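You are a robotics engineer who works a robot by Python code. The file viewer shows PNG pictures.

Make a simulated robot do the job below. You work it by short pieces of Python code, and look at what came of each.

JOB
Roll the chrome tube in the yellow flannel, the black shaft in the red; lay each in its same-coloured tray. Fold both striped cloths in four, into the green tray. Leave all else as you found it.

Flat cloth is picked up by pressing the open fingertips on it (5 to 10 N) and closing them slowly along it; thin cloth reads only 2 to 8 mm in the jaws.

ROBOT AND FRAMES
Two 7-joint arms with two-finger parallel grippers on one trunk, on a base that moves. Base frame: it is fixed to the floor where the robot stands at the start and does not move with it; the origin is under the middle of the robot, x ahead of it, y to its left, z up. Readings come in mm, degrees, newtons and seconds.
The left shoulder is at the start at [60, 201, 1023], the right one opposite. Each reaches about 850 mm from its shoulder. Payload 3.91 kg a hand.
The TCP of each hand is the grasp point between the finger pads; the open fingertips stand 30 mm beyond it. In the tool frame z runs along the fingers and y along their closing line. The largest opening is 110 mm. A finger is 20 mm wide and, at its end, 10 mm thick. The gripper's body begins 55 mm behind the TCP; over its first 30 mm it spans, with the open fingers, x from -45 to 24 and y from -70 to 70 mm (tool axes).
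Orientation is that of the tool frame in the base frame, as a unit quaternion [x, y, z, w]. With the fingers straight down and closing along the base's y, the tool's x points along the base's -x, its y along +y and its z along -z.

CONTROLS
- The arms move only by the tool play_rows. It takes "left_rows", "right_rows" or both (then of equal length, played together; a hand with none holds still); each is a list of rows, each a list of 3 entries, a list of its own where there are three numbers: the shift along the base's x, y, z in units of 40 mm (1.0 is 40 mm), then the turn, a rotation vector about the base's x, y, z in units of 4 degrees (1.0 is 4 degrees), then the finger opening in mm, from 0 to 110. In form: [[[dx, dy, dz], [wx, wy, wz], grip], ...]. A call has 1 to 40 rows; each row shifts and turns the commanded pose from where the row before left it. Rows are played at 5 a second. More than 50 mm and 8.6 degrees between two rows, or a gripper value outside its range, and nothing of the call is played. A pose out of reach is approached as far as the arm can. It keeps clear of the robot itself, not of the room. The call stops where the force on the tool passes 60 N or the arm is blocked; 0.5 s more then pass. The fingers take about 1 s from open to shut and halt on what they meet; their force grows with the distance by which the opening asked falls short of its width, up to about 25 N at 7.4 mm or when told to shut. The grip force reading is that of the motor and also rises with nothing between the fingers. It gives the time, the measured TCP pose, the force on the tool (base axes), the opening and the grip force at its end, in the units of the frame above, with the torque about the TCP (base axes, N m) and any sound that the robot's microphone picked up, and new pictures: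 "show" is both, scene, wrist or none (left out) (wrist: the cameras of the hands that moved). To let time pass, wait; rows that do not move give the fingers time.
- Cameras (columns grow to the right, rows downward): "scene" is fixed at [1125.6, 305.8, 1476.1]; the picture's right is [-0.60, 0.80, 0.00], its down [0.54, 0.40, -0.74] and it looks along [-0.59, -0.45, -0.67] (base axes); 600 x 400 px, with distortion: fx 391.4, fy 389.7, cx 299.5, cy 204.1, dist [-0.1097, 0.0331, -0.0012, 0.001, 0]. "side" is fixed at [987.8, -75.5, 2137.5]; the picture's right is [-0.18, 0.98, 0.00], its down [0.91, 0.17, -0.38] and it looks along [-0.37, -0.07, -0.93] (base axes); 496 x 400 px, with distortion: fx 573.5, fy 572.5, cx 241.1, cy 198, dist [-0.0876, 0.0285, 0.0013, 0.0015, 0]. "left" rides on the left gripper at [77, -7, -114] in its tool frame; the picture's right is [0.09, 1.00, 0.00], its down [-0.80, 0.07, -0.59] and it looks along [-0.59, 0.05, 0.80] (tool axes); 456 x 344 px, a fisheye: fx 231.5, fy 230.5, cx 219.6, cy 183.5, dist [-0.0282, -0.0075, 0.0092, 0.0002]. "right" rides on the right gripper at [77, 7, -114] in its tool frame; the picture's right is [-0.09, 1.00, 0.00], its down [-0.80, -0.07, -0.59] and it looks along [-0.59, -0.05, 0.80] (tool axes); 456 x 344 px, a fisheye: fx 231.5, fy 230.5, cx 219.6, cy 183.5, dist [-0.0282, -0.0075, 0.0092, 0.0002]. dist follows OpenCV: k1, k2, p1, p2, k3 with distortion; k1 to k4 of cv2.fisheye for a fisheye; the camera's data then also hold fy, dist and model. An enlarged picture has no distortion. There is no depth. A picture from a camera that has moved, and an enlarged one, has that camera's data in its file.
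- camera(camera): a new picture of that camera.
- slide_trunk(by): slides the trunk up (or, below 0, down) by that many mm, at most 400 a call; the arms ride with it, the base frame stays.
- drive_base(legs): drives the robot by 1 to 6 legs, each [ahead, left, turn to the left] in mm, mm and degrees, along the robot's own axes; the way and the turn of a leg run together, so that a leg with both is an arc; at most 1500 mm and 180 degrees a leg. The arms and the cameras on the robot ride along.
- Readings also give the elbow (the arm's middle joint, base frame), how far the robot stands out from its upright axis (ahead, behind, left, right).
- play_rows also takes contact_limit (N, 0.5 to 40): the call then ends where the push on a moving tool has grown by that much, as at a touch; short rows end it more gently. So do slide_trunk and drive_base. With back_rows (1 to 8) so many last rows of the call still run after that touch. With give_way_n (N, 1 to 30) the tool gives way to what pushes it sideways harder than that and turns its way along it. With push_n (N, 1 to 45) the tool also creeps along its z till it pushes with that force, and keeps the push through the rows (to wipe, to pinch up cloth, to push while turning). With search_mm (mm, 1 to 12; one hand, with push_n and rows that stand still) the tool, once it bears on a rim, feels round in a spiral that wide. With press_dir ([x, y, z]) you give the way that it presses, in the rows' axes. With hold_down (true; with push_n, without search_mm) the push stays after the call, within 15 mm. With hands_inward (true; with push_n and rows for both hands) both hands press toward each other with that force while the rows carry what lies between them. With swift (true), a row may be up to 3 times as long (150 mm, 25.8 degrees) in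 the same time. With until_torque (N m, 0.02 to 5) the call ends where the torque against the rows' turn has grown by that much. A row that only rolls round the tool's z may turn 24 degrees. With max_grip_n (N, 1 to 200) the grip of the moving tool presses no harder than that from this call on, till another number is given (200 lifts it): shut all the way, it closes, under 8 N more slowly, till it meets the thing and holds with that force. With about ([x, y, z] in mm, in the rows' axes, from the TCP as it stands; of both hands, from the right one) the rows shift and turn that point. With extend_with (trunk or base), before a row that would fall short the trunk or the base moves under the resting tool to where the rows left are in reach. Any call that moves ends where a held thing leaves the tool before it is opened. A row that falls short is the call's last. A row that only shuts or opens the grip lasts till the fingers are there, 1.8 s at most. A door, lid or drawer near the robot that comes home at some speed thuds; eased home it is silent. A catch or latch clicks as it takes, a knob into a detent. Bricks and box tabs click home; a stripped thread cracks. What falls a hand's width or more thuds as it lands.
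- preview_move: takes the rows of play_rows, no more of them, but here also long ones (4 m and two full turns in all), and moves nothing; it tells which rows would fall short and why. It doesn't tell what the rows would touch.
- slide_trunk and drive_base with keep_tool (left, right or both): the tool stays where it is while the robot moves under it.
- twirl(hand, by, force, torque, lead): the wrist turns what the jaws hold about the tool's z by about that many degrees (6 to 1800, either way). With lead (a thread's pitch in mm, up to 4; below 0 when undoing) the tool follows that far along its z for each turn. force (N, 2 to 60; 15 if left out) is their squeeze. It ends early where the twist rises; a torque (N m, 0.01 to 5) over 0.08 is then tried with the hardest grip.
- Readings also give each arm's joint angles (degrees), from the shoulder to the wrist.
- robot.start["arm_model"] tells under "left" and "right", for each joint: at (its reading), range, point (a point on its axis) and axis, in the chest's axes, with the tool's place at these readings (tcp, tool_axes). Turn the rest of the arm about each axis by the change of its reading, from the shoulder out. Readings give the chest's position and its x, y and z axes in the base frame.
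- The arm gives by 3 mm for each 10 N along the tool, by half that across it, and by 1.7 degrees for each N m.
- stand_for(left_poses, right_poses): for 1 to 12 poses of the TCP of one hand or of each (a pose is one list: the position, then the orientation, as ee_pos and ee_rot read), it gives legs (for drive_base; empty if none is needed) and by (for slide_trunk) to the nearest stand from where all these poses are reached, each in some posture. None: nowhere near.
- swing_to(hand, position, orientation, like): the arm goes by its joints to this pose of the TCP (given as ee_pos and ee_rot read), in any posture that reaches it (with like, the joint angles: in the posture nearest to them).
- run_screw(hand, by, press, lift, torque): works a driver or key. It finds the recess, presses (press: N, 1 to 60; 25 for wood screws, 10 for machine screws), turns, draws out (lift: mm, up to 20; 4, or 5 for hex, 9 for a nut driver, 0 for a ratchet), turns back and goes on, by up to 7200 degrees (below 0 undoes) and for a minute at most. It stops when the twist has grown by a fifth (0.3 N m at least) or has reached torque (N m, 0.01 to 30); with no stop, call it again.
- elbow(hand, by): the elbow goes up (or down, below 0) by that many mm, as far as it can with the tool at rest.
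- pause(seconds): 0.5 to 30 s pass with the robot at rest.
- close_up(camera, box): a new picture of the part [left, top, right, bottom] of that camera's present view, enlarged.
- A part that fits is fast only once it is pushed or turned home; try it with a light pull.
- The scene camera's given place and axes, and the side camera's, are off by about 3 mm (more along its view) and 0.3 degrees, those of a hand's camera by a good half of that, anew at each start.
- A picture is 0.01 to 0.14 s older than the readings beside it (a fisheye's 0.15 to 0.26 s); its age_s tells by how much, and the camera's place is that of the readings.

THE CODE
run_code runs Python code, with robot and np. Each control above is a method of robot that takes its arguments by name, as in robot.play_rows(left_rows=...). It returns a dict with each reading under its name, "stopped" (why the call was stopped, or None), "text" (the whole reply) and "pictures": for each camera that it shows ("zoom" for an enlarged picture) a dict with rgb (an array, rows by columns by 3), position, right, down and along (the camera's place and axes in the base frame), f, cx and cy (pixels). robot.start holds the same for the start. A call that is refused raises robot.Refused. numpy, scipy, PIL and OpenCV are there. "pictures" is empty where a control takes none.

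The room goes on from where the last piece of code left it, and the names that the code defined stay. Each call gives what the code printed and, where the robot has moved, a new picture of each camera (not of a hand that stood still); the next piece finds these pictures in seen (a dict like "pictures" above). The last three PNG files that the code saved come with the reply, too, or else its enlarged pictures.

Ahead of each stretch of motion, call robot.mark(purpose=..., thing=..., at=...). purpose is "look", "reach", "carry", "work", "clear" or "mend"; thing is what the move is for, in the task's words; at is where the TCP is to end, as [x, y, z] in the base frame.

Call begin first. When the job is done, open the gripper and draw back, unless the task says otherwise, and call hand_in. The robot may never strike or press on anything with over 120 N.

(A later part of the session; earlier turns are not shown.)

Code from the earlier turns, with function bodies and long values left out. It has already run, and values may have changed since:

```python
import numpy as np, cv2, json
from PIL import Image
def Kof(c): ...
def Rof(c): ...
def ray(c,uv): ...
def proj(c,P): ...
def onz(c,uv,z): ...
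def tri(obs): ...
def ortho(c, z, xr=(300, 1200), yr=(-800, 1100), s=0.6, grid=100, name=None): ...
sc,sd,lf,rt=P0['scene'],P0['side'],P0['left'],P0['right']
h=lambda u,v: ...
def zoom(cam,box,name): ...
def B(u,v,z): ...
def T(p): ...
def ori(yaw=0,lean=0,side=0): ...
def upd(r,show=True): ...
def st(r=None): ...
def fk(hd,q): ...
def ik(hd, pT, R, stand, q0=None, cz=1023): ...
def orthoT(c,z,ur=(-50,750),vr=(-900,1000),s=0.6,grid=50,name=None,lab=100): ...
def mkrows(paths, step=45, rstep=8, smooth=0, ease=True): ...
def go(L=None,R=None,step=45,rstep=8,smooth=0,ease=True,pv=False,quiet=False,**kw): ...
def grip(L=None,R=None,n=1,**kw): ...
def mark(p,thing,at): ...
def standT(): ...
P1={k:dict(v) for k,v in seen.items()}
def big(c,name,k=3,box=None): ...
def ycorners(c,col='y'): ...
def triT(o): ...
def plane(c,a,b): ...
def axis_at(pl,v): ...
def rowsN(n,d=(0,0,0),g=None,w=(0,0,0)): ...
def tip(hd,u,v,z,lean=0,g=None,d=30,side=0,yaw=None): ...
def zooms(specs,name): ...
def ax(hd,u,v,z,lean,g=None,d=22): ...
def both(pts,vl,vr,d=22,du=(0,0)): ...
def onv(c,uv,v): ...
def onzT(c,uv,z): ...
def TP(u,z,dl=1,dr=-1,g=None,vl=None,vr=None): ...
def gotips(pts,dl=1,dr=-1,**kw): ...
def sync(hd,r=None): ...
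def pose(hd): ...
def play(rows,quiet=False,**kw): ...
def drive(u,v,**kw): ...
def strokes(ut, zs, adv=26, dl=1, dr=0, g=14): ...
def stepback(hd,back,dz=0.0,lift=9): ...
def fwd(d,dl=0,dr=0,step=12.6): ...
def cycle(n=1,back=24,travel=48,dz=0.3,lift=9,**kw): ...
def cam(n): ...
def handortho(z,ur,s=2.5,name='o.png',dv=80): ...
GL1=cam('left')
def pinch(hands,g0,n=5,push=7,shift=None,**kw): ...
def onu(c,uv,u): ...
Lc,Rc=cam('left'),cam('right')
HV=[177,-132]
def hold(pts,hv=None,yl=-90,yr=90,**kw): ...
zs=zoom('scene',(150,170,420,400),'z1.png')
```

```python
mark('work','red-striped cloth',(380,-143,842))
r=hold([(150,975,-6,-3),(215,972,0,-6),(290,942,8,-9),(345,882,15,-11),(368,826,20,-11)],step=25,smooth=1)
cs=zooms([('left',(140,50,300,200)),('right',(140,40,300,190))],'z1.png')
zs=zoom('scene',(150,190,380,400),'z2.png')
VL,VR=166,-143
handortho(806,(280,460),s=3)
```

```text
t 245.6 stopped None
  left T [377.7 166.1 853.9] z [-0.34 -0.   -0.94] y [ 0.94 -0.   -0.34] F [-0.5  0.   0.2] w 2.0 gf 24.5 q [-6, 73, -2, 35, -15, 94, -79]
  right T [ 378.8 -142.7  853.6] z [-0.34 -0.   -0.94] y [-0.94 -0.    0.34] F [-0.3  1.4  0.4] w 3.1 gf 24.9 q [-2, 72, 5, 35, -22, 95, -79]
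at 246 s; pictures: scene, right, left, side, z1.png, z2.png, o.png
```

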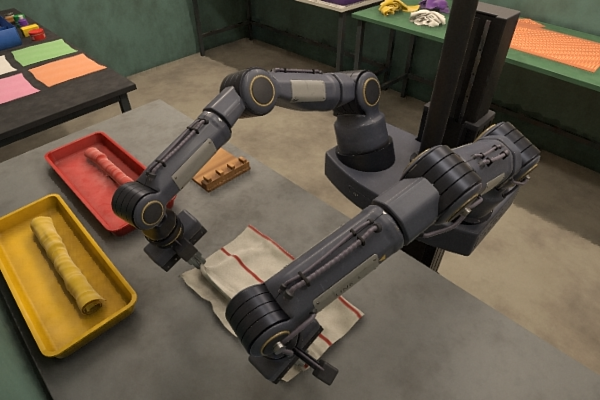

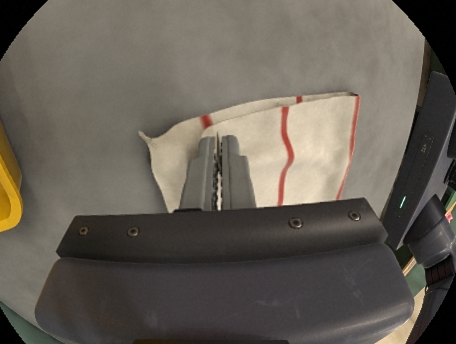

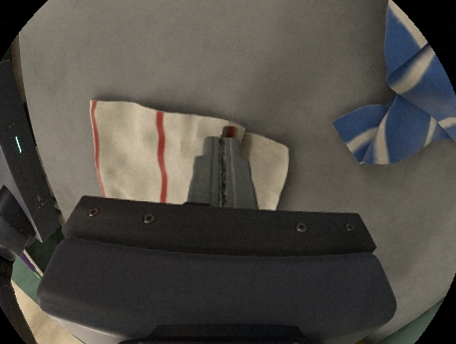

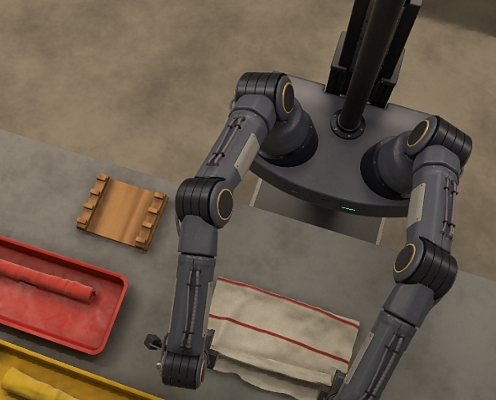

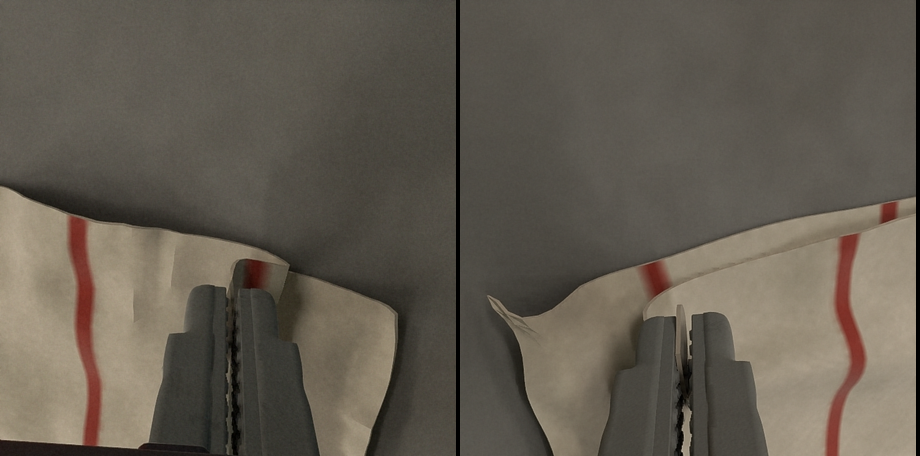

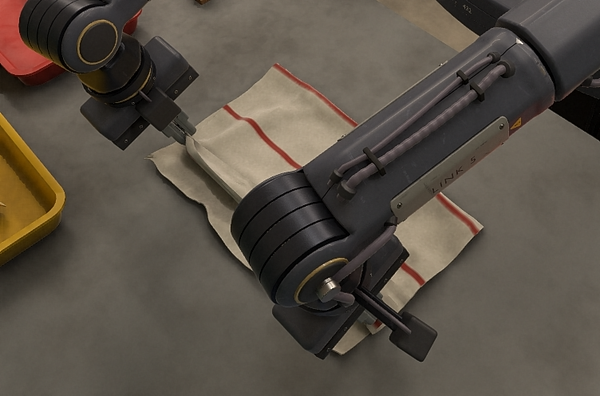

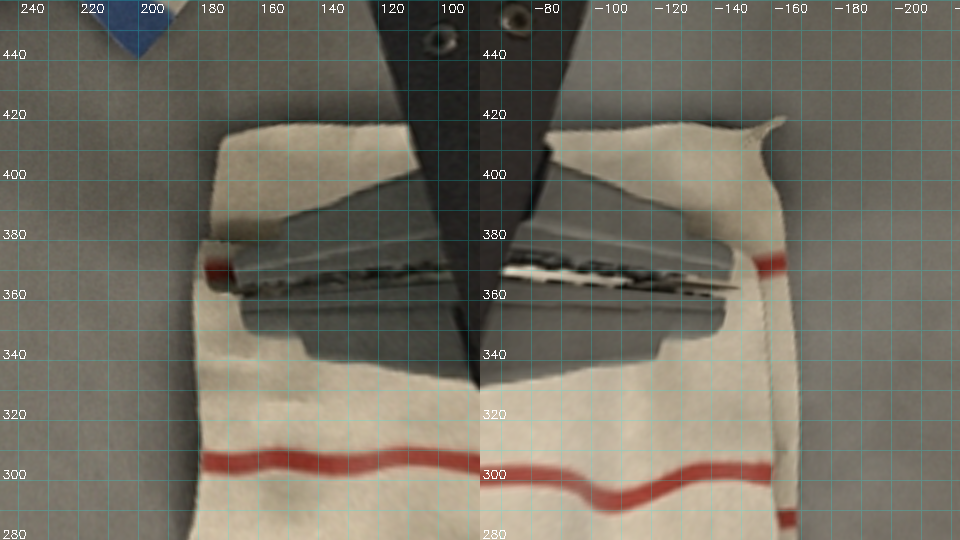

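```python
zd=zoom('side',(180,260,380,400),'z2.png')
_=orthoT(zd,806,ur=(150,450),vr=(-200,220),s=2.4,grid=20,lab=40,name='o.png')
handortho(806,(170,440),s=2.4,name='o2.png')
```

```text
at 246 s; pictures: z2.png, o.png, o2.png
```

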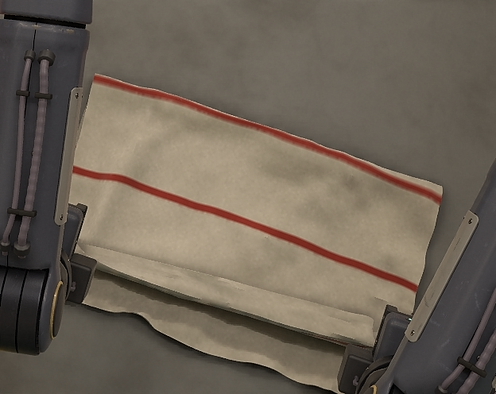

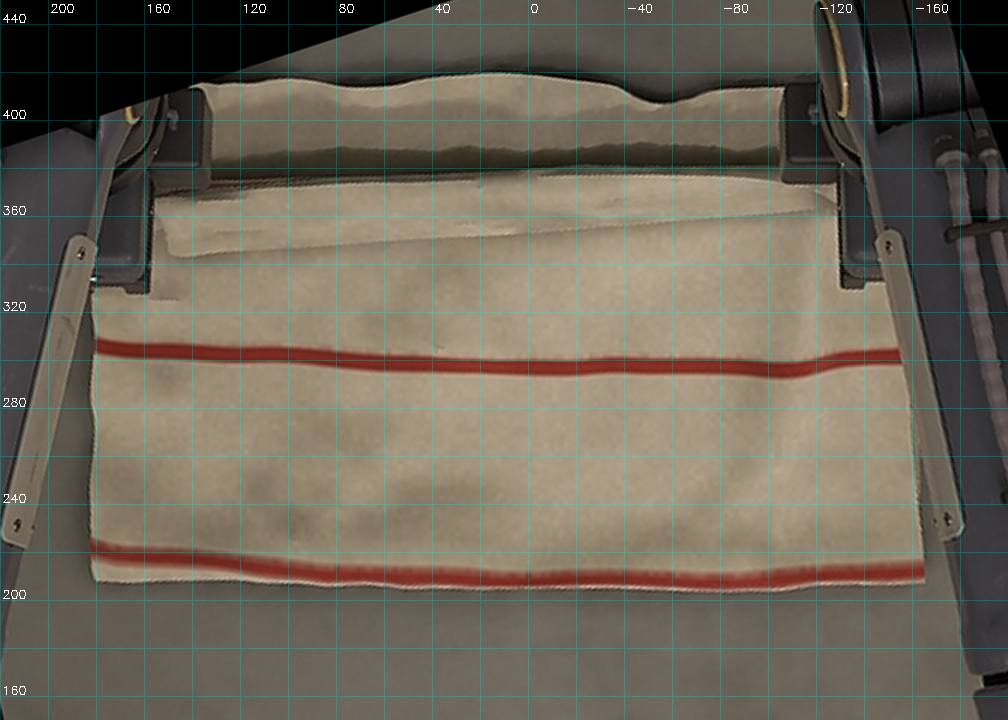

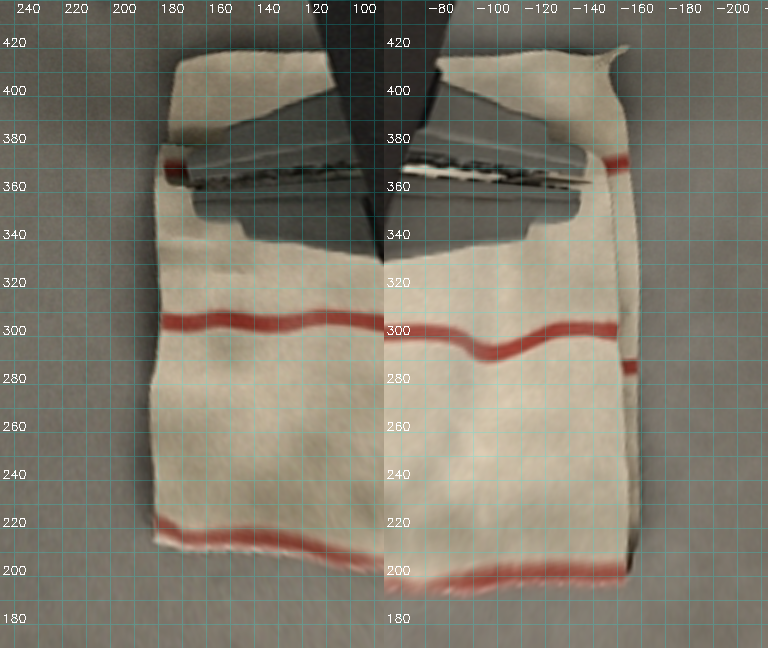

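```python
HV=[165,-144]
mark('clear','red-striped cloth',(420,-135,880))
r=hold([(364,815,22)],step=8,quiet=True)
r=grip(L=20,R=20,n=1,quiet=True)
r=go(L=[tip('left',372,164,818,18,34),tip('left',405,160,816,8,40),tip('left',440,158,820,-2,40),tip('left',440,158,870,-6,40)],
     R=[tip('right',372,-143,818,18,34),tip('right',405,-139,816,8,40),tip('right',440,-137,820,-2,40),tip('right',440,-137,870,-6,40)],step=[8,14,14,25],ease=False)
zs=zoom('scene',(150,190,380,400),'z2.png')
VL,VR=158,-137
handortho(806,(200,480),s=2.2,name='o2.png',dv=100)
```

```text
t 250.1 stopped None
  left T [436.4 159.2 898.9] z [ 0.1  -0.   -0.99] y [ 0.99 -0.    0.1 ] F [-0.2  0.3  0.4] w 39.1 gf 0.1 q [-11, 62, -5, 48, -18, 68, -76]
  right T [ 437.3 -136.9  899.6] z [ 0.11 -0.   -0.99] y [-0.99  0.   -0.11] F [-0.2 -0.   0. ] w 38.8 gf 0.0 q [-5, 61, 4, 49, -26, 69, -75]
at 250 s; pictures: scene, right, left, side, z2.png, o2.png
```

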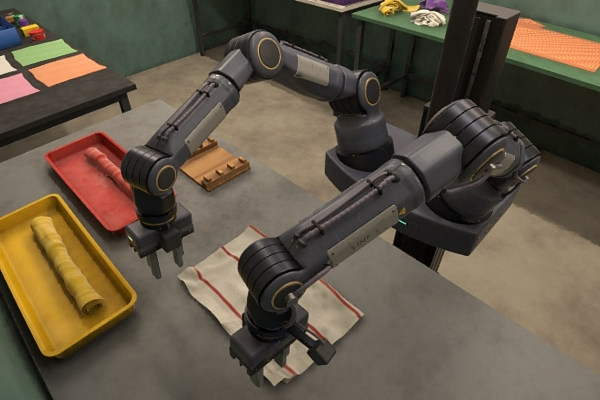

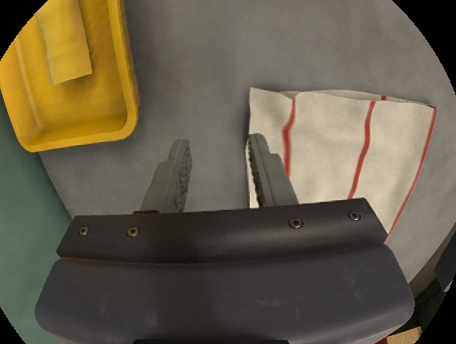

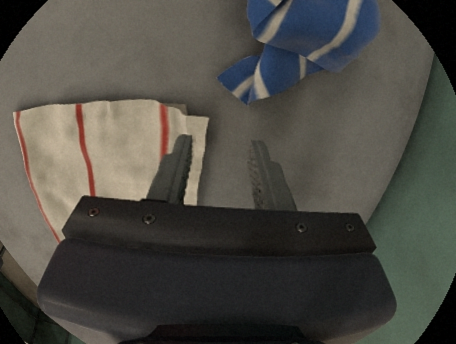

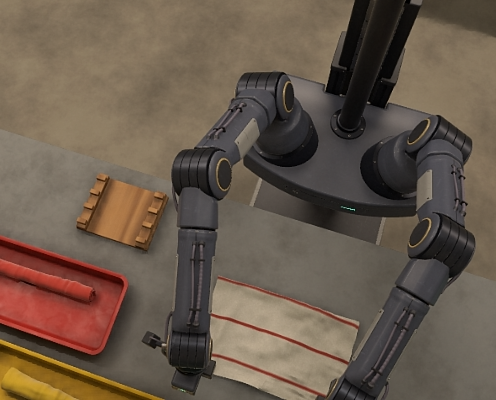

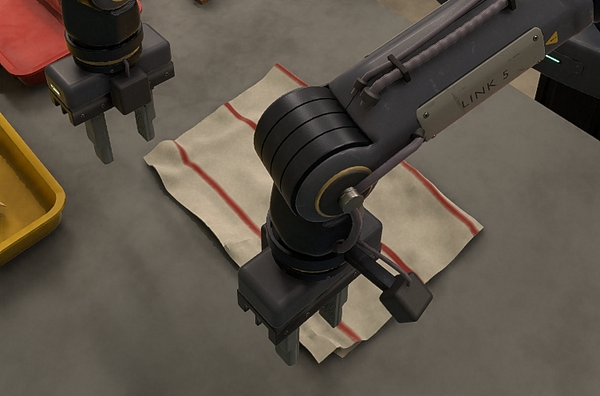

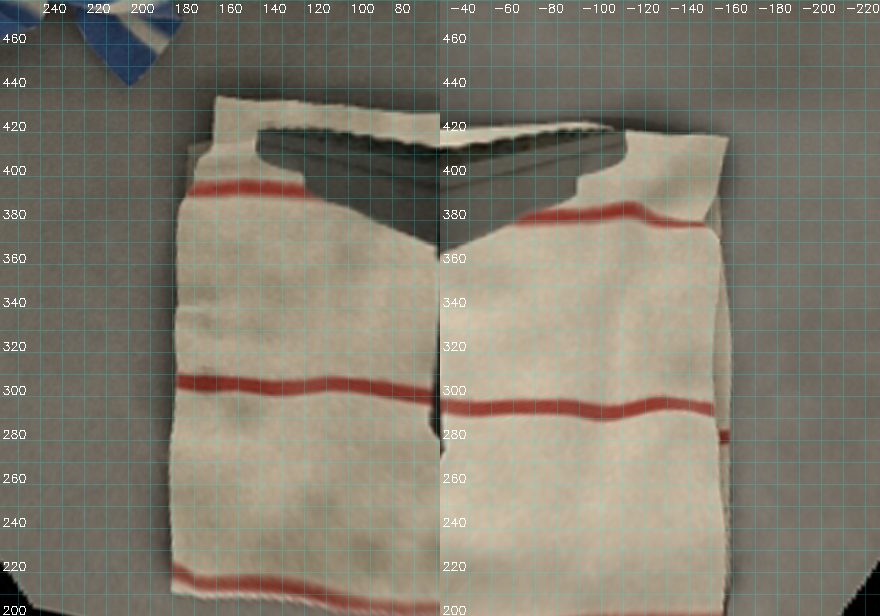

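```python
print('near right rim',triT([(GL1,(150,140)),(lf,h(820,394))]))
print('near right rim',triT([(GL1,(150,140)),(P1['left'],(389,268))]))
for z in (830,850,870,890):
    print(z,[onzT(GL1,p,z)[:2] for p in [(144,100),(148,10),(200,153),(450,181)]],[onzT(lf,h(*p),z)[:2] for p in [(820,394),(906,432),(860,408),(790,562)]])
big(GL1,'z1.png',2)
Image.fromarray(lf['rgb'][170:310,350:456]).resize((636,840),Image.LANCZOS).save('z2.png')
```

```text
near right rim (array([ 70.9, 590.8, 828.2]), array([1.7, 1.7]))
near right rim (array([261. , 520.9, 952.5]), array([202.9, 202.9]))
830 [array([ 64.4, 643.8]), array([ 66.9, 749.3]), array([132.4, 578.3]), array([657.3, 586.4])] [array([ 71.4, 587.1]), array([  93.3, 1001.9]), array([ 73.8, 729.7]), array([ 530.8, 1028. ])]
850 [array([ 70.8, 649.6]), array([ 73.1, 746.6]), array([133.3, 589.4]), array([616.2, 596.8])] [array([ 61.1, 554.5]), array([ 81.8, 946.2]), array([ 63.4, 689.2]), array([495. , 970.8])]
870 [array([ 77.2, 655.5]), array([ 79.3, 744. ]), array([134.3, 600.5]), array([575. , 607.3])] [array([ 50.9, 521.9]), array([ 70.3, 890.6]), array([ 53. , 648.6]), array([459.2, 913.7])]
890 [array([ 83.6, 661.3]), array([ 85.5, 741.4]), array([135.3, 611.6]), array([533.9, 617.7])] [array([ 40.6, 489.3]), array([ 58.8, 834.9]), array([ 42.6, 608.1]), array([423.3, 856.6])]
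at 250 s; pictures: z1.png, z2.png
```

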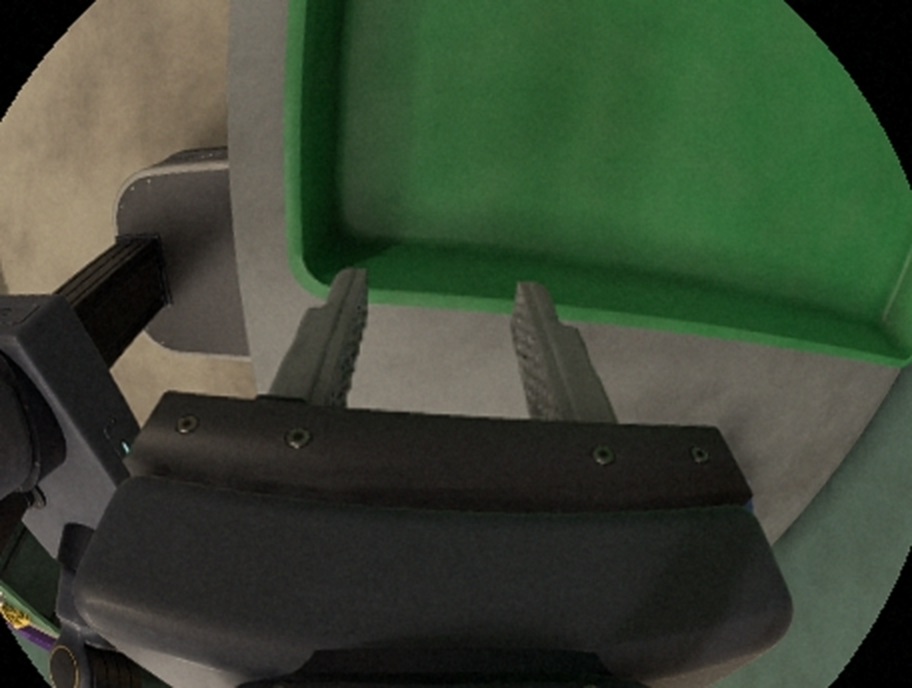

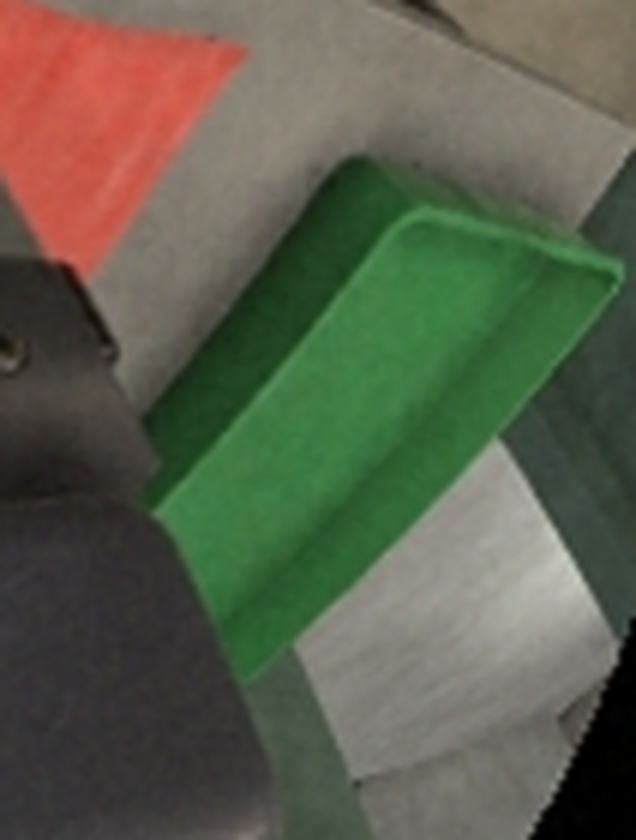

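```python
print('rim corner',triT([(GL1,(152,139)),(lf,(418,205.5))]))
Lw=[tip('left',330,175,885,-10,40,yaw=-45),tip('left',232,157,850,-12,40,yaw=-3),tip('left',230,155,818,-12,40,yaw=0)]
Rw=[tip('right',430,-20,890,-14,40,yaw=135),tip('right',396,140,855,-20,40,yaw=177),tip('right',395,149,820,-20,40,yaw=180)]
r=go(L=Lw,R=Rw,pv=True,smooth=1)
S=standT()[0]
for hd,a in(('left',Lw[-1]),('right',Rw[-1])):
    q,e=ik(hd,a[0],a[1],S); print(q,e,(fk(hd,q)[2][[3,5]]+[S[0],S[1],1023]).round())
```

```text
rim corner (array([ 77.8, 609. , 859. ]), array([3.1, 3.1]))
13 rows: every row is in reach
[-45.  47. -44. 112.  21.  24.  -6.] 0.0 [[-1.000e+00  1.420e+02  1.300e+03]
 [ 1.820e+02  1.580e+02  1.047e+03]]
[ -28.   76.   11.   51.  -48.   56. -125.] 0.0 [[ 114.  -60. 1153.]
 [ 312.  151. 1035.]]
at 250 s; pictures: scene, side
```

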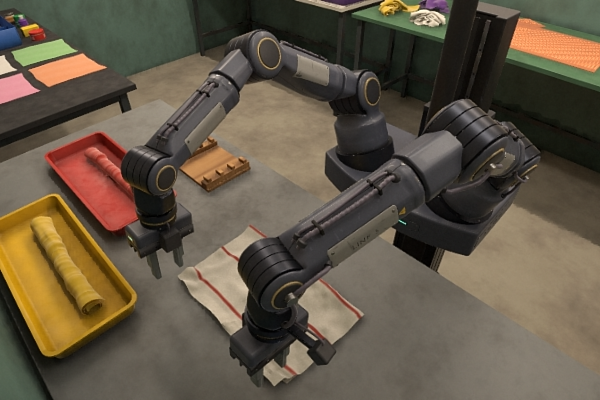

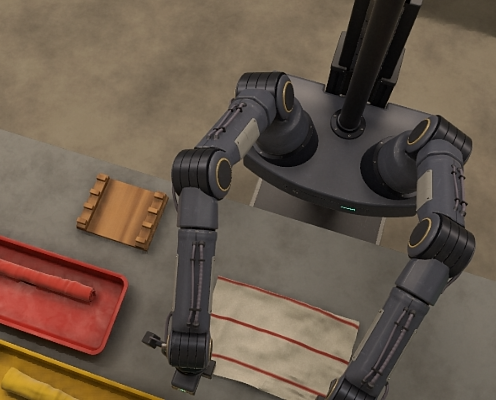

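```python
Lw=[tip('left',330,175,885,-12,40,yaw=-45),tip('left',236,157,850,-19,40,yaw=-3),tip('left',235,155,818,-20,40,yaw=0)]
Rw=[tip('right',430,-20,890,-14,40,yaw=135),tip('right',400,140,855,-20,40,yaw=177),tip('right',400,147,820,-20,40,yaw=180)]
mark('reach','red-striped cloth',(390,147,835))
r=go(L=Lw,R=Rw,smooth=1,step=[45,45,20])
a=orthoT(cam('left'),805,ur=(170,290),vr=(90,220),s=4,grid=10,lab=20)
b=orthoT(cam('right'),805,ur=(340,460),vr=(90,220),s=4,grid=10,lab=20)
Image.fromarray(np.hstack([a,b])).save('o.png')
```

```text
t 254.1 stopped None
  left T [224.4 155.1 846.1] z [ 0.34  0.   -0.94] y [-0.  1.  0.] F [-0.6 -0.3  0.7] w 39.1 gf 0.1 q [-42, 42, -36, 119, -5, 10, 18]
  right T [389.2 147.  848.7] z [ 0.35 -0.   -0.94] y [ 0. -1.  0.] F [ 0.2 -0.5  0.1] w 38.8 gf 0.1 q [-27, 75, 12, 51, -49, 56, -125]
at 254 s; pictures: scene, right, left, side, o.png
```

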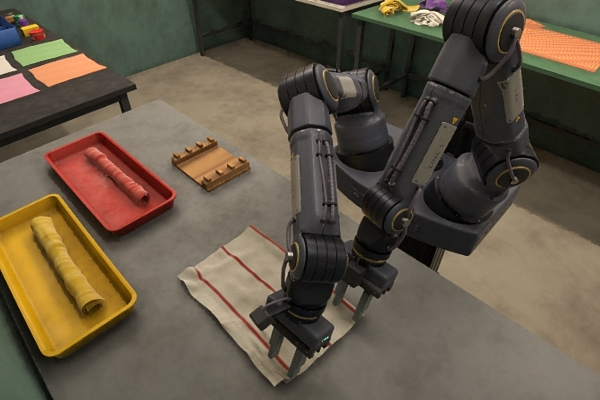

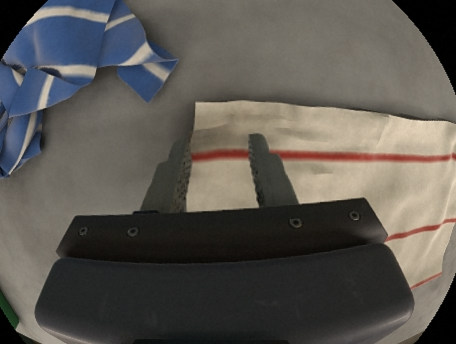

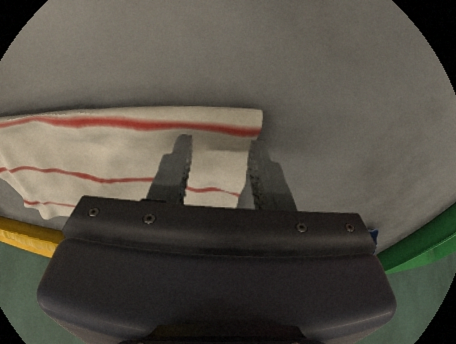

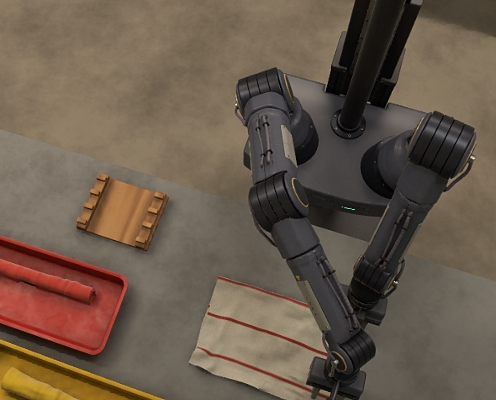

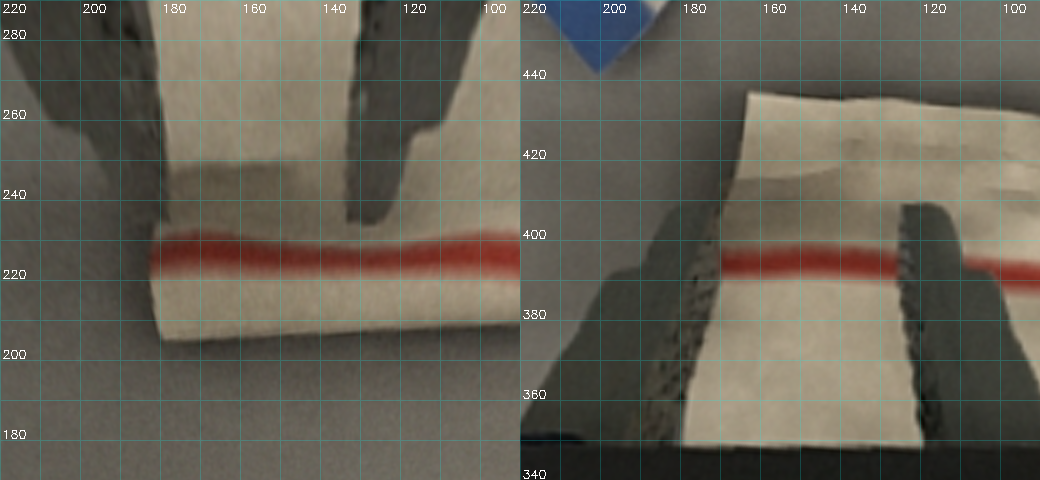

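```python
r=go(L=[tip('left',235,155,808,-20,40,yaw=0)],R=[tip('right',403,146,808,-20,40,yaw=180)],step=12,quiet=True)
r=pinch(['left','right'],40,n=7,push=6,press_dir=[0,0,-1])
cs=zooms([('left',(160,80,300,210)),('right',(150,80,290,210))],'z2.png')
```

```text
t 263.1 stopped None
  left T [225.1 155.1 834. ] z [ 0.35  0.   -0.94] y [-0.  1.  0.] F [-0.3  0.1  8.9] w 6.1 gf 3.1 q [-40, 44, -35, 119, -4, 8, 18]
  right T [392.6 146.3 833.9] z [ 0.34  0.01 -0.94] y [ 0.   -1.   -0.01] F [-1.  -0.2  5.3] w 7.1 gf 5.8 q [-27, 77, 12, 50, -49, 54, -125]
at 263 s; pictures: scene, right, left, side, z2.png
```

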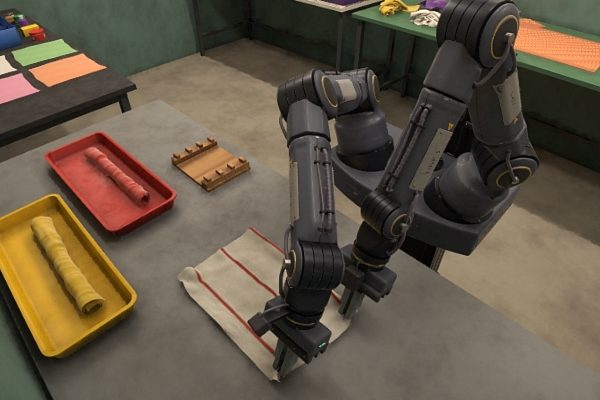

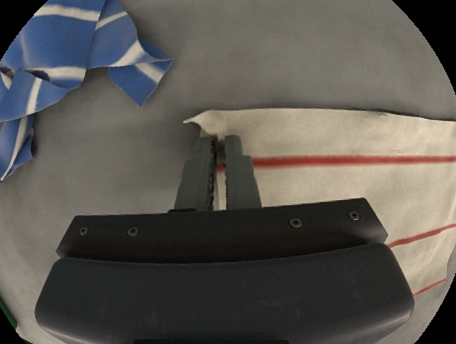

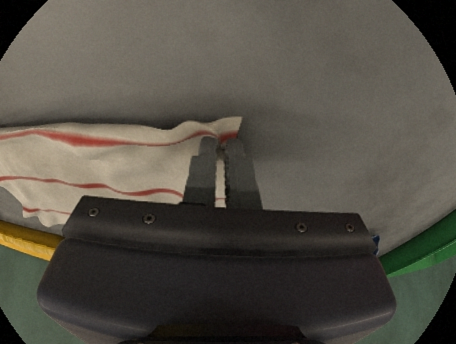

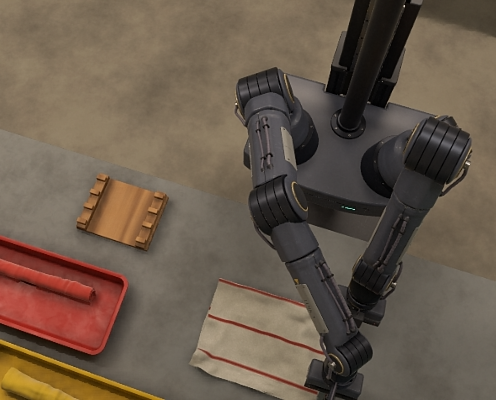

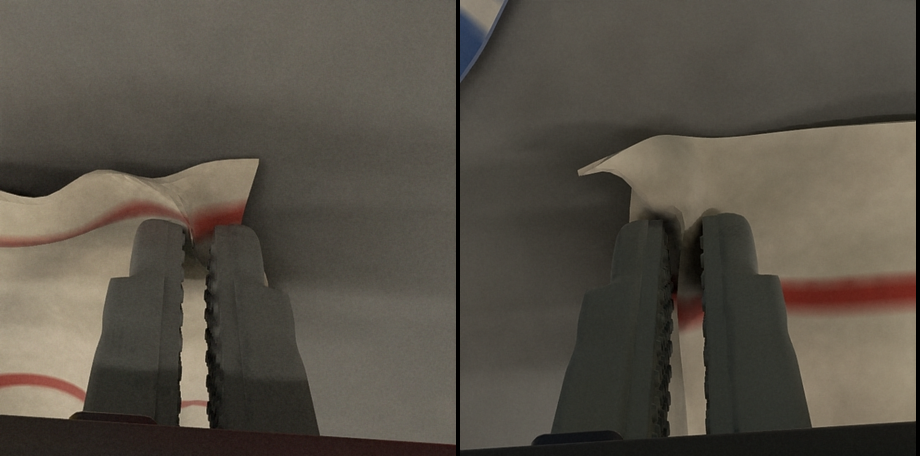

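```python
r=play({'left':rowsN(3,g=0),'right':rowsN(3,g=0)})
cs=zooms([('left',(170,100,280,205)),('right',(165,100,275,205))],'z2.png')
```

```text
t 263.8 stopped None
  left T [225.1 155.1 834.1] z [ 0.35  0.   -0.94] y [-0.  1.  0.] F [ 0.3 -0.1  7.7] w 5.8 gf 3.3 q [-40, 44, -35, 119, -4, 8, 18]
  right T [392.6 146.4 833.8] z [ 0.34  0.01 -0.94] y [ 0.   -1.   -0.01] F [-1.4 -0.5  5.8] w 7.1 gf 6.3 q [-27, 77, 12, 50, -49, 54, -125]
at 264 s; pictures: scene, side, z2.png
```

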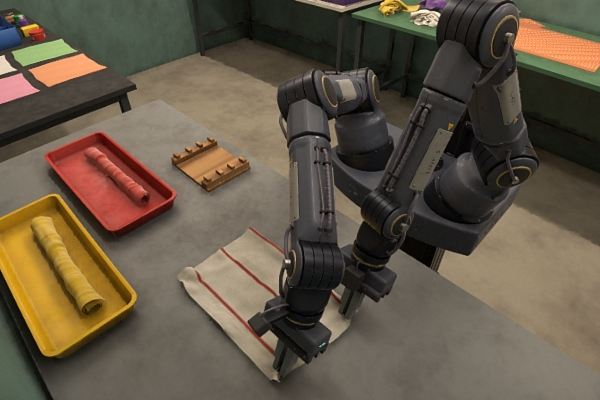

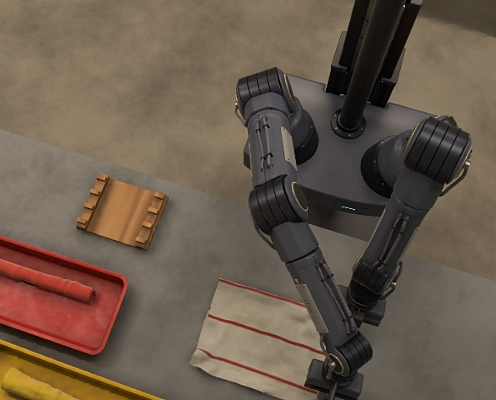

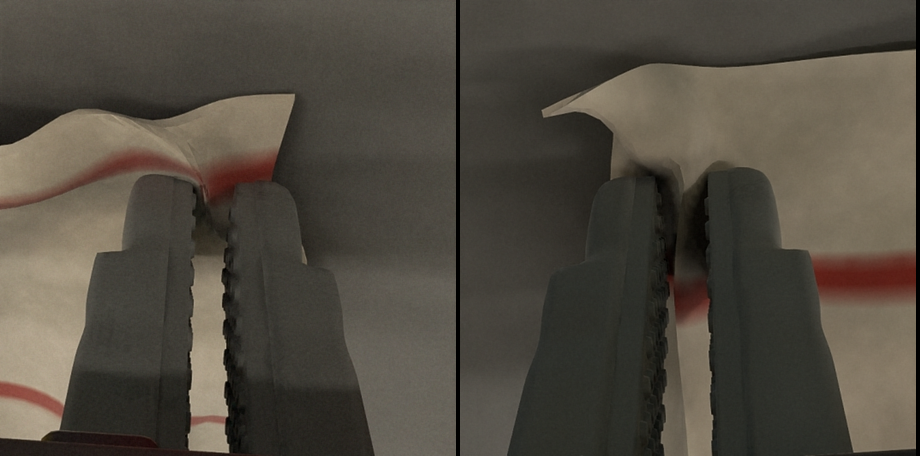

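```python
print(r['text'])
r=play({'left':rowsN(2,(0,0,1.2),g=0)+rowsN(2,g=0),'right':rowsN(2,(0,0,1.0),g=0)+rowsN(2,g=0)})
cs=zooms([('left',(170,100,280,205)),('right',(165,100,275,205))],'z2.png')
```

```text
clock: 263.8
left_ee_pos: [724.8, 123.5, 834.1]
left_ee_rot: [0.065, 0.982, -0.01, 0.176]
left_contact_force: [0.3, -0.1, 7.7]
left_mean force: [0.42, -0.1, 7.69]
left_wrist_torque: [0.11, 0.05, 0.02]
left_gripper_width: 5.8
left_gripper_force: 3.3
left_joint angles: [-40.4, 44.4, -35.2, 118.6, -4.5, 7.6, 17.8]
left_elbow: [511.0, 163.0, 1303.0]
right_ee_pos: [889.7, 92.5, 833.8]
right_ee_rot: [0.982, -0.066, 0.174, 0.009]
right_contact_force: [-1.5, -0.3, 5.8]
right_mean force: [-1.35, -0.2, 5.84]
right_wrist_torque: [0.06, 0.04, -0.01]
right_gripper_width: 7.1
right_gripper_force: 6.3
right_joint angles: [-26.7, 77.0, 11.8, 50.2, -48.9, 54.3, -125.1]
right_elbow: [593.0, -79.0, 1147.0]
left joints allow a turn about the tool's z of: [250.0, -230.0]
right joints allow a turn about the tool's z of: [320.0, -50.0]
trunk travel left (down, up): [-468.0, 122.0]
robot x, y, heading: [252.7, 55.1, -8.0]
stands out: [680.0, 290.0, 300.0, 300.0]
chest position: [255.5, 56.8, 1024.0]
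chest axes: [[0.9907, -0.1359, -0.0015], [0.1359, 0.9907, -0.0003], [0.0016, 0.0001, 1.0]]
t 264.9 stopped None
  left T [224.7 154.8 834.8] z [ 0.35  0.   -0.94] y [-0.  1.  0.] F [0.4 0.2 2.9] w 1.7 gf 25.1 q [-41, 44, -35, 119, -4, 8, 18]
  right T [392.7 146.2 834. ] z [ 0.34  0.01 -0.94] y [ 0.   -1.   -0.01] F [-0.9 -0.1  3.7] w 7.1 gf 5.1 q [-27, 77, 12, 50, -49, 54, -125]
at 265 s; pictures: scene, left, side, z2.png
```

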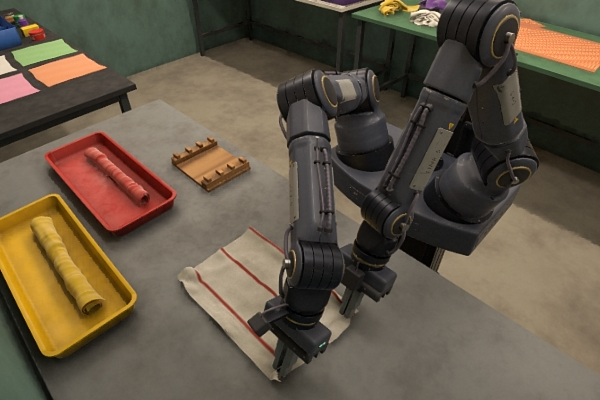

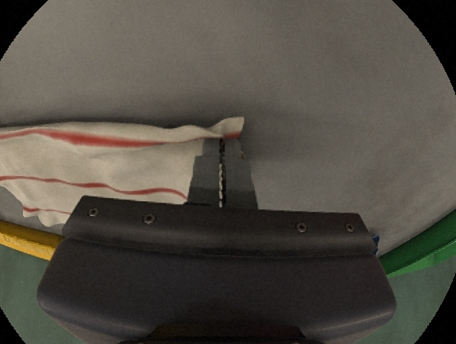

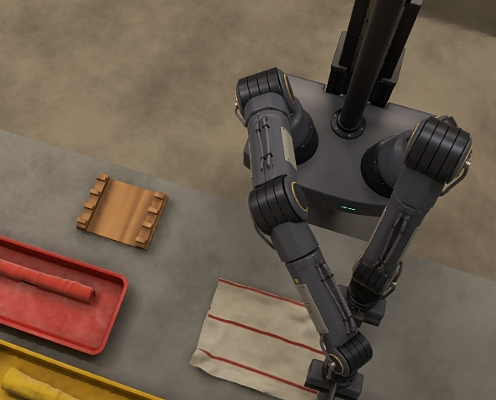

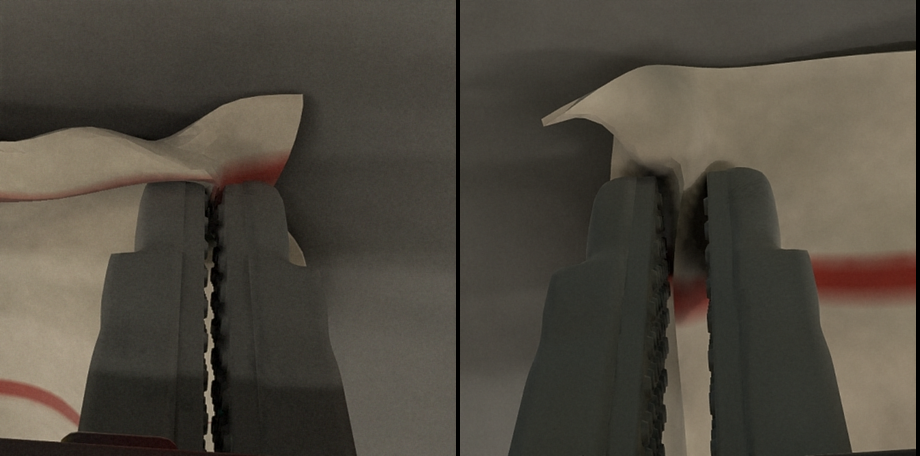

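```python
r=play({'right':rowsN(2,(0,0,1.1),g=0)+rowsN(2,g=0)})
cs=zooms([('right',(165,100,275,205))],'z2.png')
```

```text
t 266.0 stopped None
  left T [224.8 154.8 834.8] z [ 0.35  0.   -0.94] y [-0.  1.  0.] F [ 0.5 -0.   3. ] w 1.7 gf 25.3 q [-41, 44, -35, 119, -4, 8, 18]
  right T [392.7 145.4 834.9] z [ 0.34  0.   -0.94] y [ 0. -1. -0.] F [-1.  -0.4  0.5] w 4.1 gf 25.1 q [-27, 77, 12, 50, -49, 55, -125]
at 266 s; pictures: scene, right, side, z2.png
```

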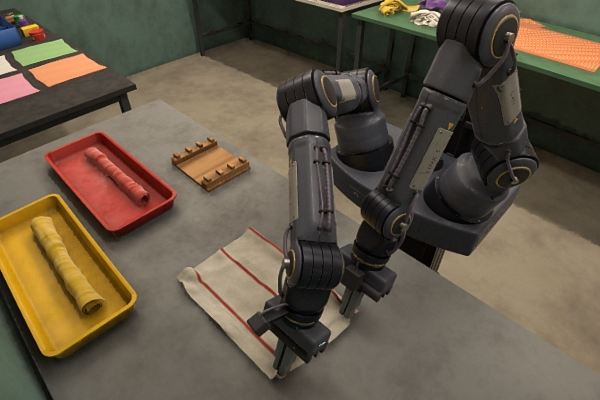

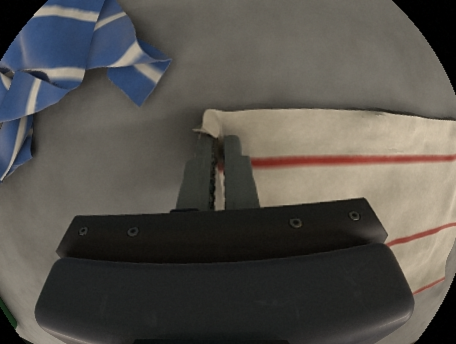

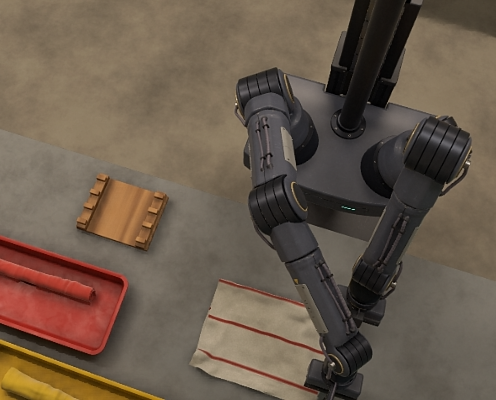

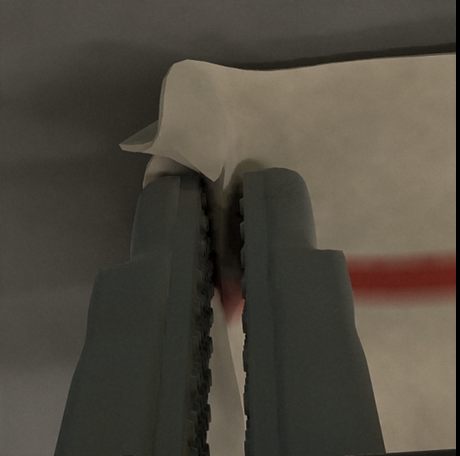

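```python
mark('carry','red-striped cloth',(390,130,905))
r=go(L=[tip('left',235,150,830,-20,yaw=0),tip('left',235,135,880,-20,yaw=0)],R=[tip('right',403,141,830,-20,yaw=180),tip('right',403,126,880,-20,yaw=180)],step=15)
cs=zooms([('left',(110,70,300,210)),('right',(150,70,340,210))],'z2.png')
zs=zoom('scene',(220,260,400,400),'z1.png')
```

```text
t 268.0 stopped None
  left T [224.3 134.8 908.8] z [ 0.34 -0.   -0.94] y [-0.  1. -0.] F [ 0.  -0.2  0.8] w 1.7 gf 25.4 q [-52, 35, -41, 116, -6, 23, 21]
  right T [392.3 124.6 906.6] z [ 0.34 -0.   -0.94] y [ 0. -1.  0.] F [-0.3 -0.3 -0.2] w 4.1 gf 25.4 q [-26, 68, 13, 53, -47, 60, -128]
at 268 s; pictures: scene, right, left, side, z2.png, z1.png
```

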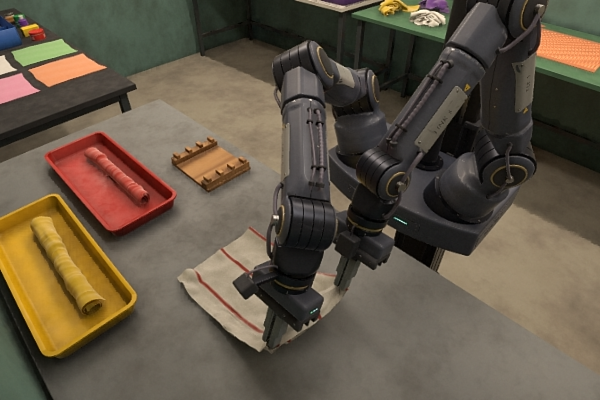

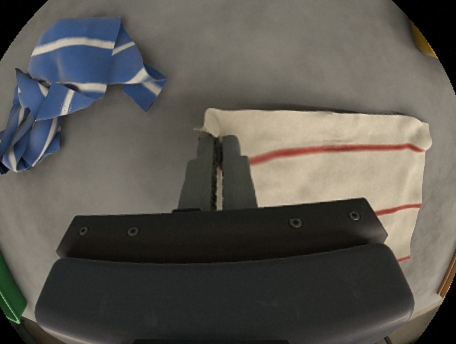

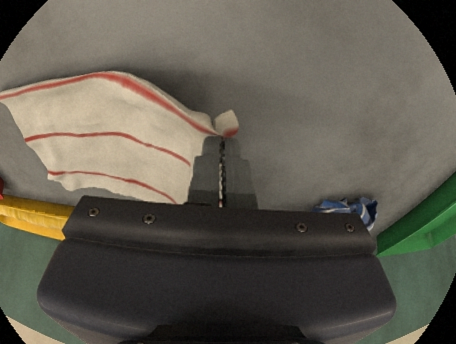

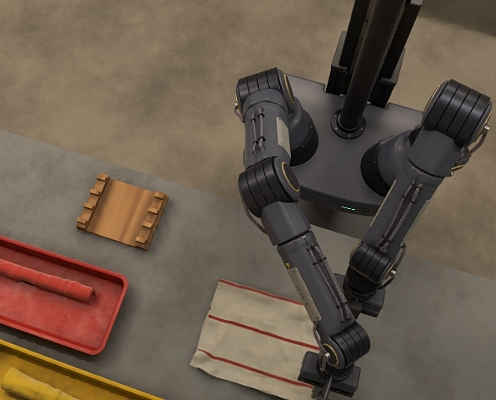

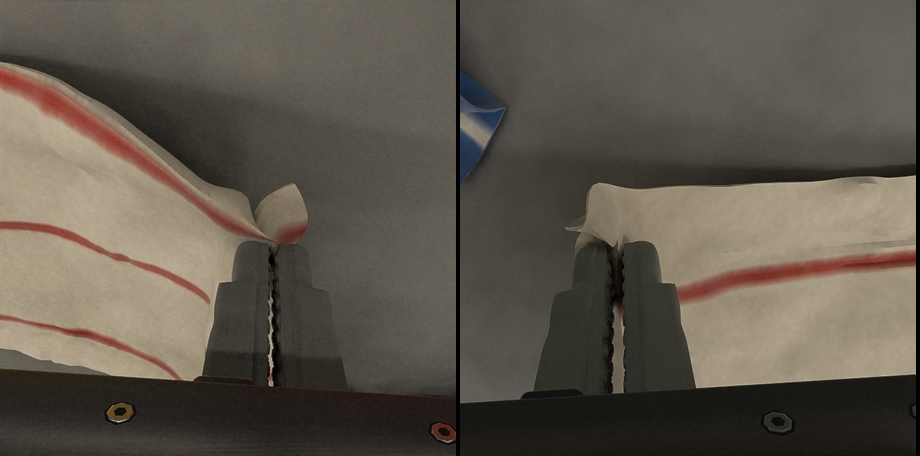

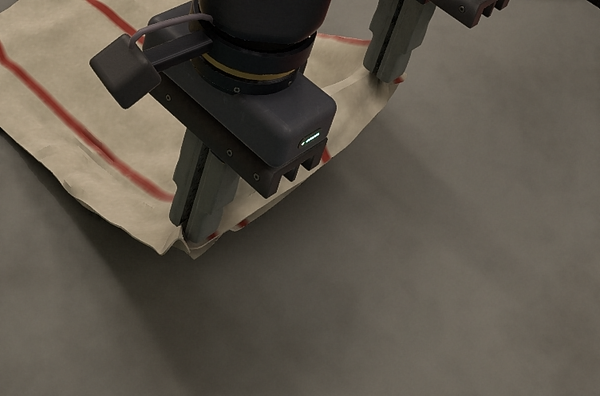

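```python
def pair(c,z,th,lean,hs=84):
    d=hs*np.array([np.cos(np.radians(th)),-np.sin(np.radians(th))]); c=np.array(c,float)
    return tip('left',*(c-d),z,lean,yaw=-th),tip('right',*(c+d),z,lean,yaw=180-th)
w=[pair((319,110),960,3,-21),pair((317,100),1040,18,-24),pair((312,105),1110,42,-28),pair((308,118),1165,68,-33),pair((305,126),1190,90,-36)]
r=go(L=[a for a,b in w],R=[b for a,b in w],pv=True,step=35,rstep=7)
mark('carry','red-striped cloth',(287,42,1214))
r=go(L=[a for a,b in w],R=[b for a,b in w],step=35,rstep=7)
zs=zoom('scene',(200,100,400,380),'z1.png')
cs=zooms([('left',(60,60,260,210)),('right',(190,60,390,210))],'z2.png')
```

```text
17 rows: every row is in reach
t 272.5 stopped None
  left T [ 286.6  209.6 1214.4] z [ 0.59  0.01 -0.81] y [0.81 0.   0.59] F [ 0.5 -2.   1.2] w 1.7 gf 25.1 q [-53, 11, -36, 82, -24, 61, -71]
  right T [ 287.4   41.3 1211.9] z [ 0.58 -0.   -0.81] y [-0.81  0.   -0.58] F [ 0.1  1.  -0.5] w 3.7 gf 25.3 q [-43, 28, 2, 69, -41, 72, -43]
at 273 s; pictures: scene, right, left, side, z1.png, z2.png
```

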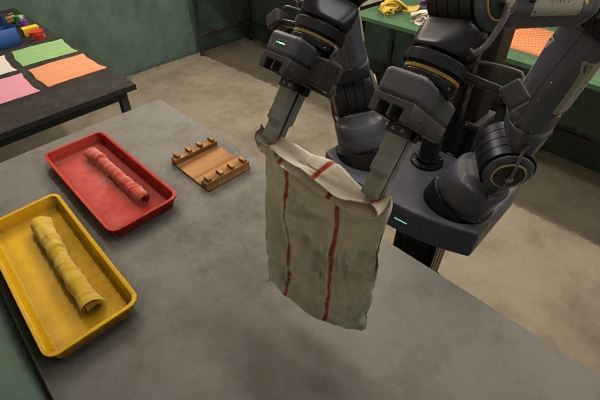

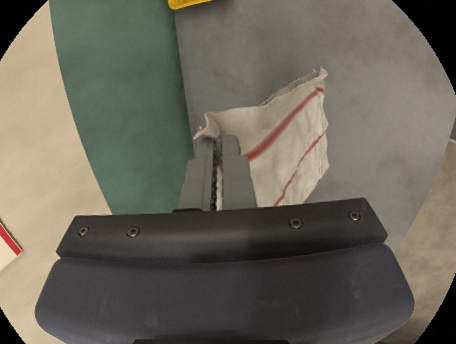

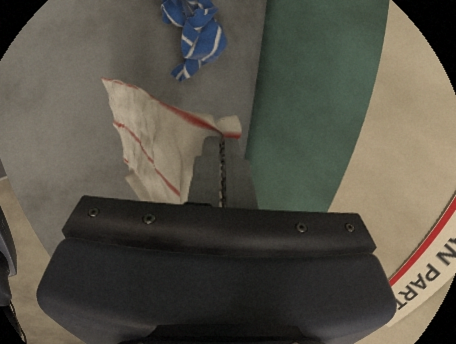

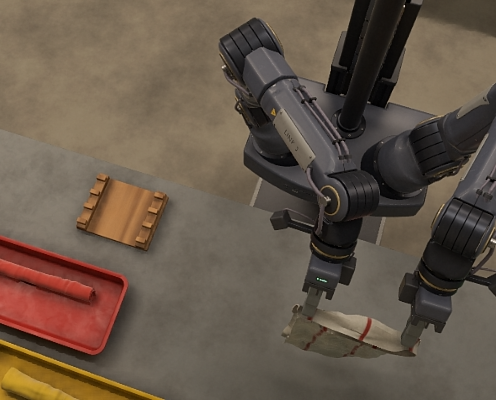

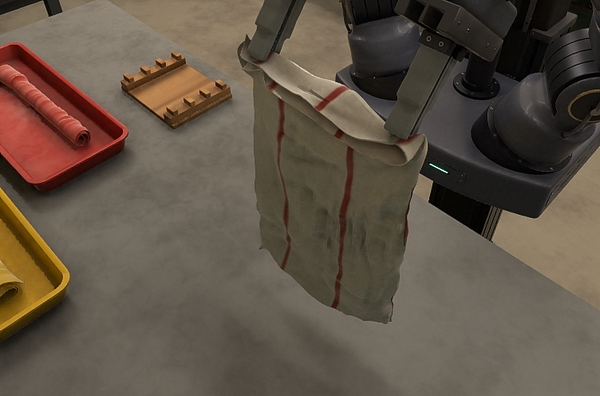

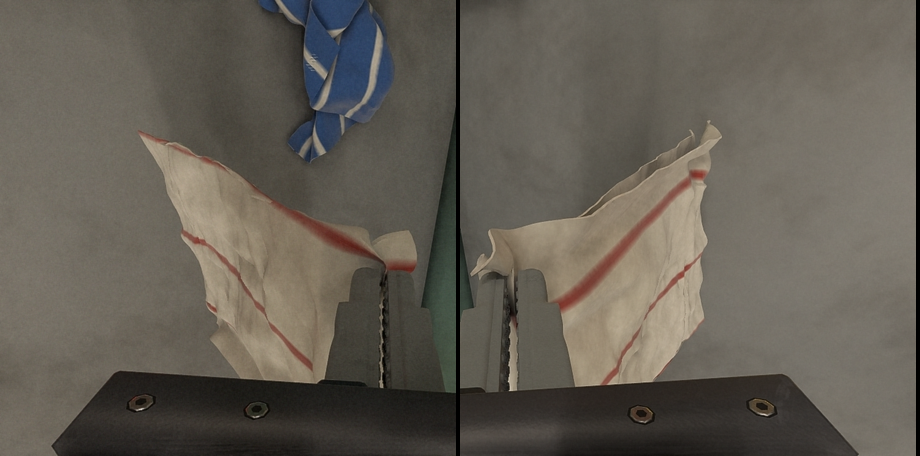

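```python
print(triT([(zs,(390,322)),(cs[0],(140,132))]),triT([(zs,(260,247)),(cs[1],(232,132))]),triT([(zs,(260,247)),(cs[1],(250,122))]))
bl2=zoom('left',(150,0,240,90),'z1.png')
r=drive(-245,660)
a=orthoT(cam('left'),859,ur=(0,700),vr=(500,1100),s=1,grid=50,lab=100)
b=orthoT(cam('right'),859,ur=(0,700),vr=(400,1000),s=1,grid=50,lab=100)
Image.fromarray(np.hstack([a,b])).save('o.png')
```

```text
(array([273.6, 222.7, 870.6]), array([3.8, 3.8])) (array([313.4,  25.6, 873. ]), array([4.8, 4.8])) (array([304.1,  17.9, 857.1]), array([2.4, 2.4]))
t 276.8 stopped None
  left T [ 268.5  855.  1213.8] z [ 0.59  0.01 -0.81] y [0.81 0.01 0.59] F [ 0.1 -2.1  1. ] w 1.7 gf 25.3 q [-53, 11, -36, 82, -24, 61, -71]
  right T [ 271.1  686.4 1212. ] z [ 0.58  0.   -0.81] y [-0.81 -0.   -0.58] F [-0.1  1.3 -0.7] w 3.7 gf 24.6 q [-43, 28, 2, 69, -41, 72, -43]
(array([-249.,  668.]), -7.3)
at 277 s; pictures: scene, right, left, side, z1.png, o.png
```

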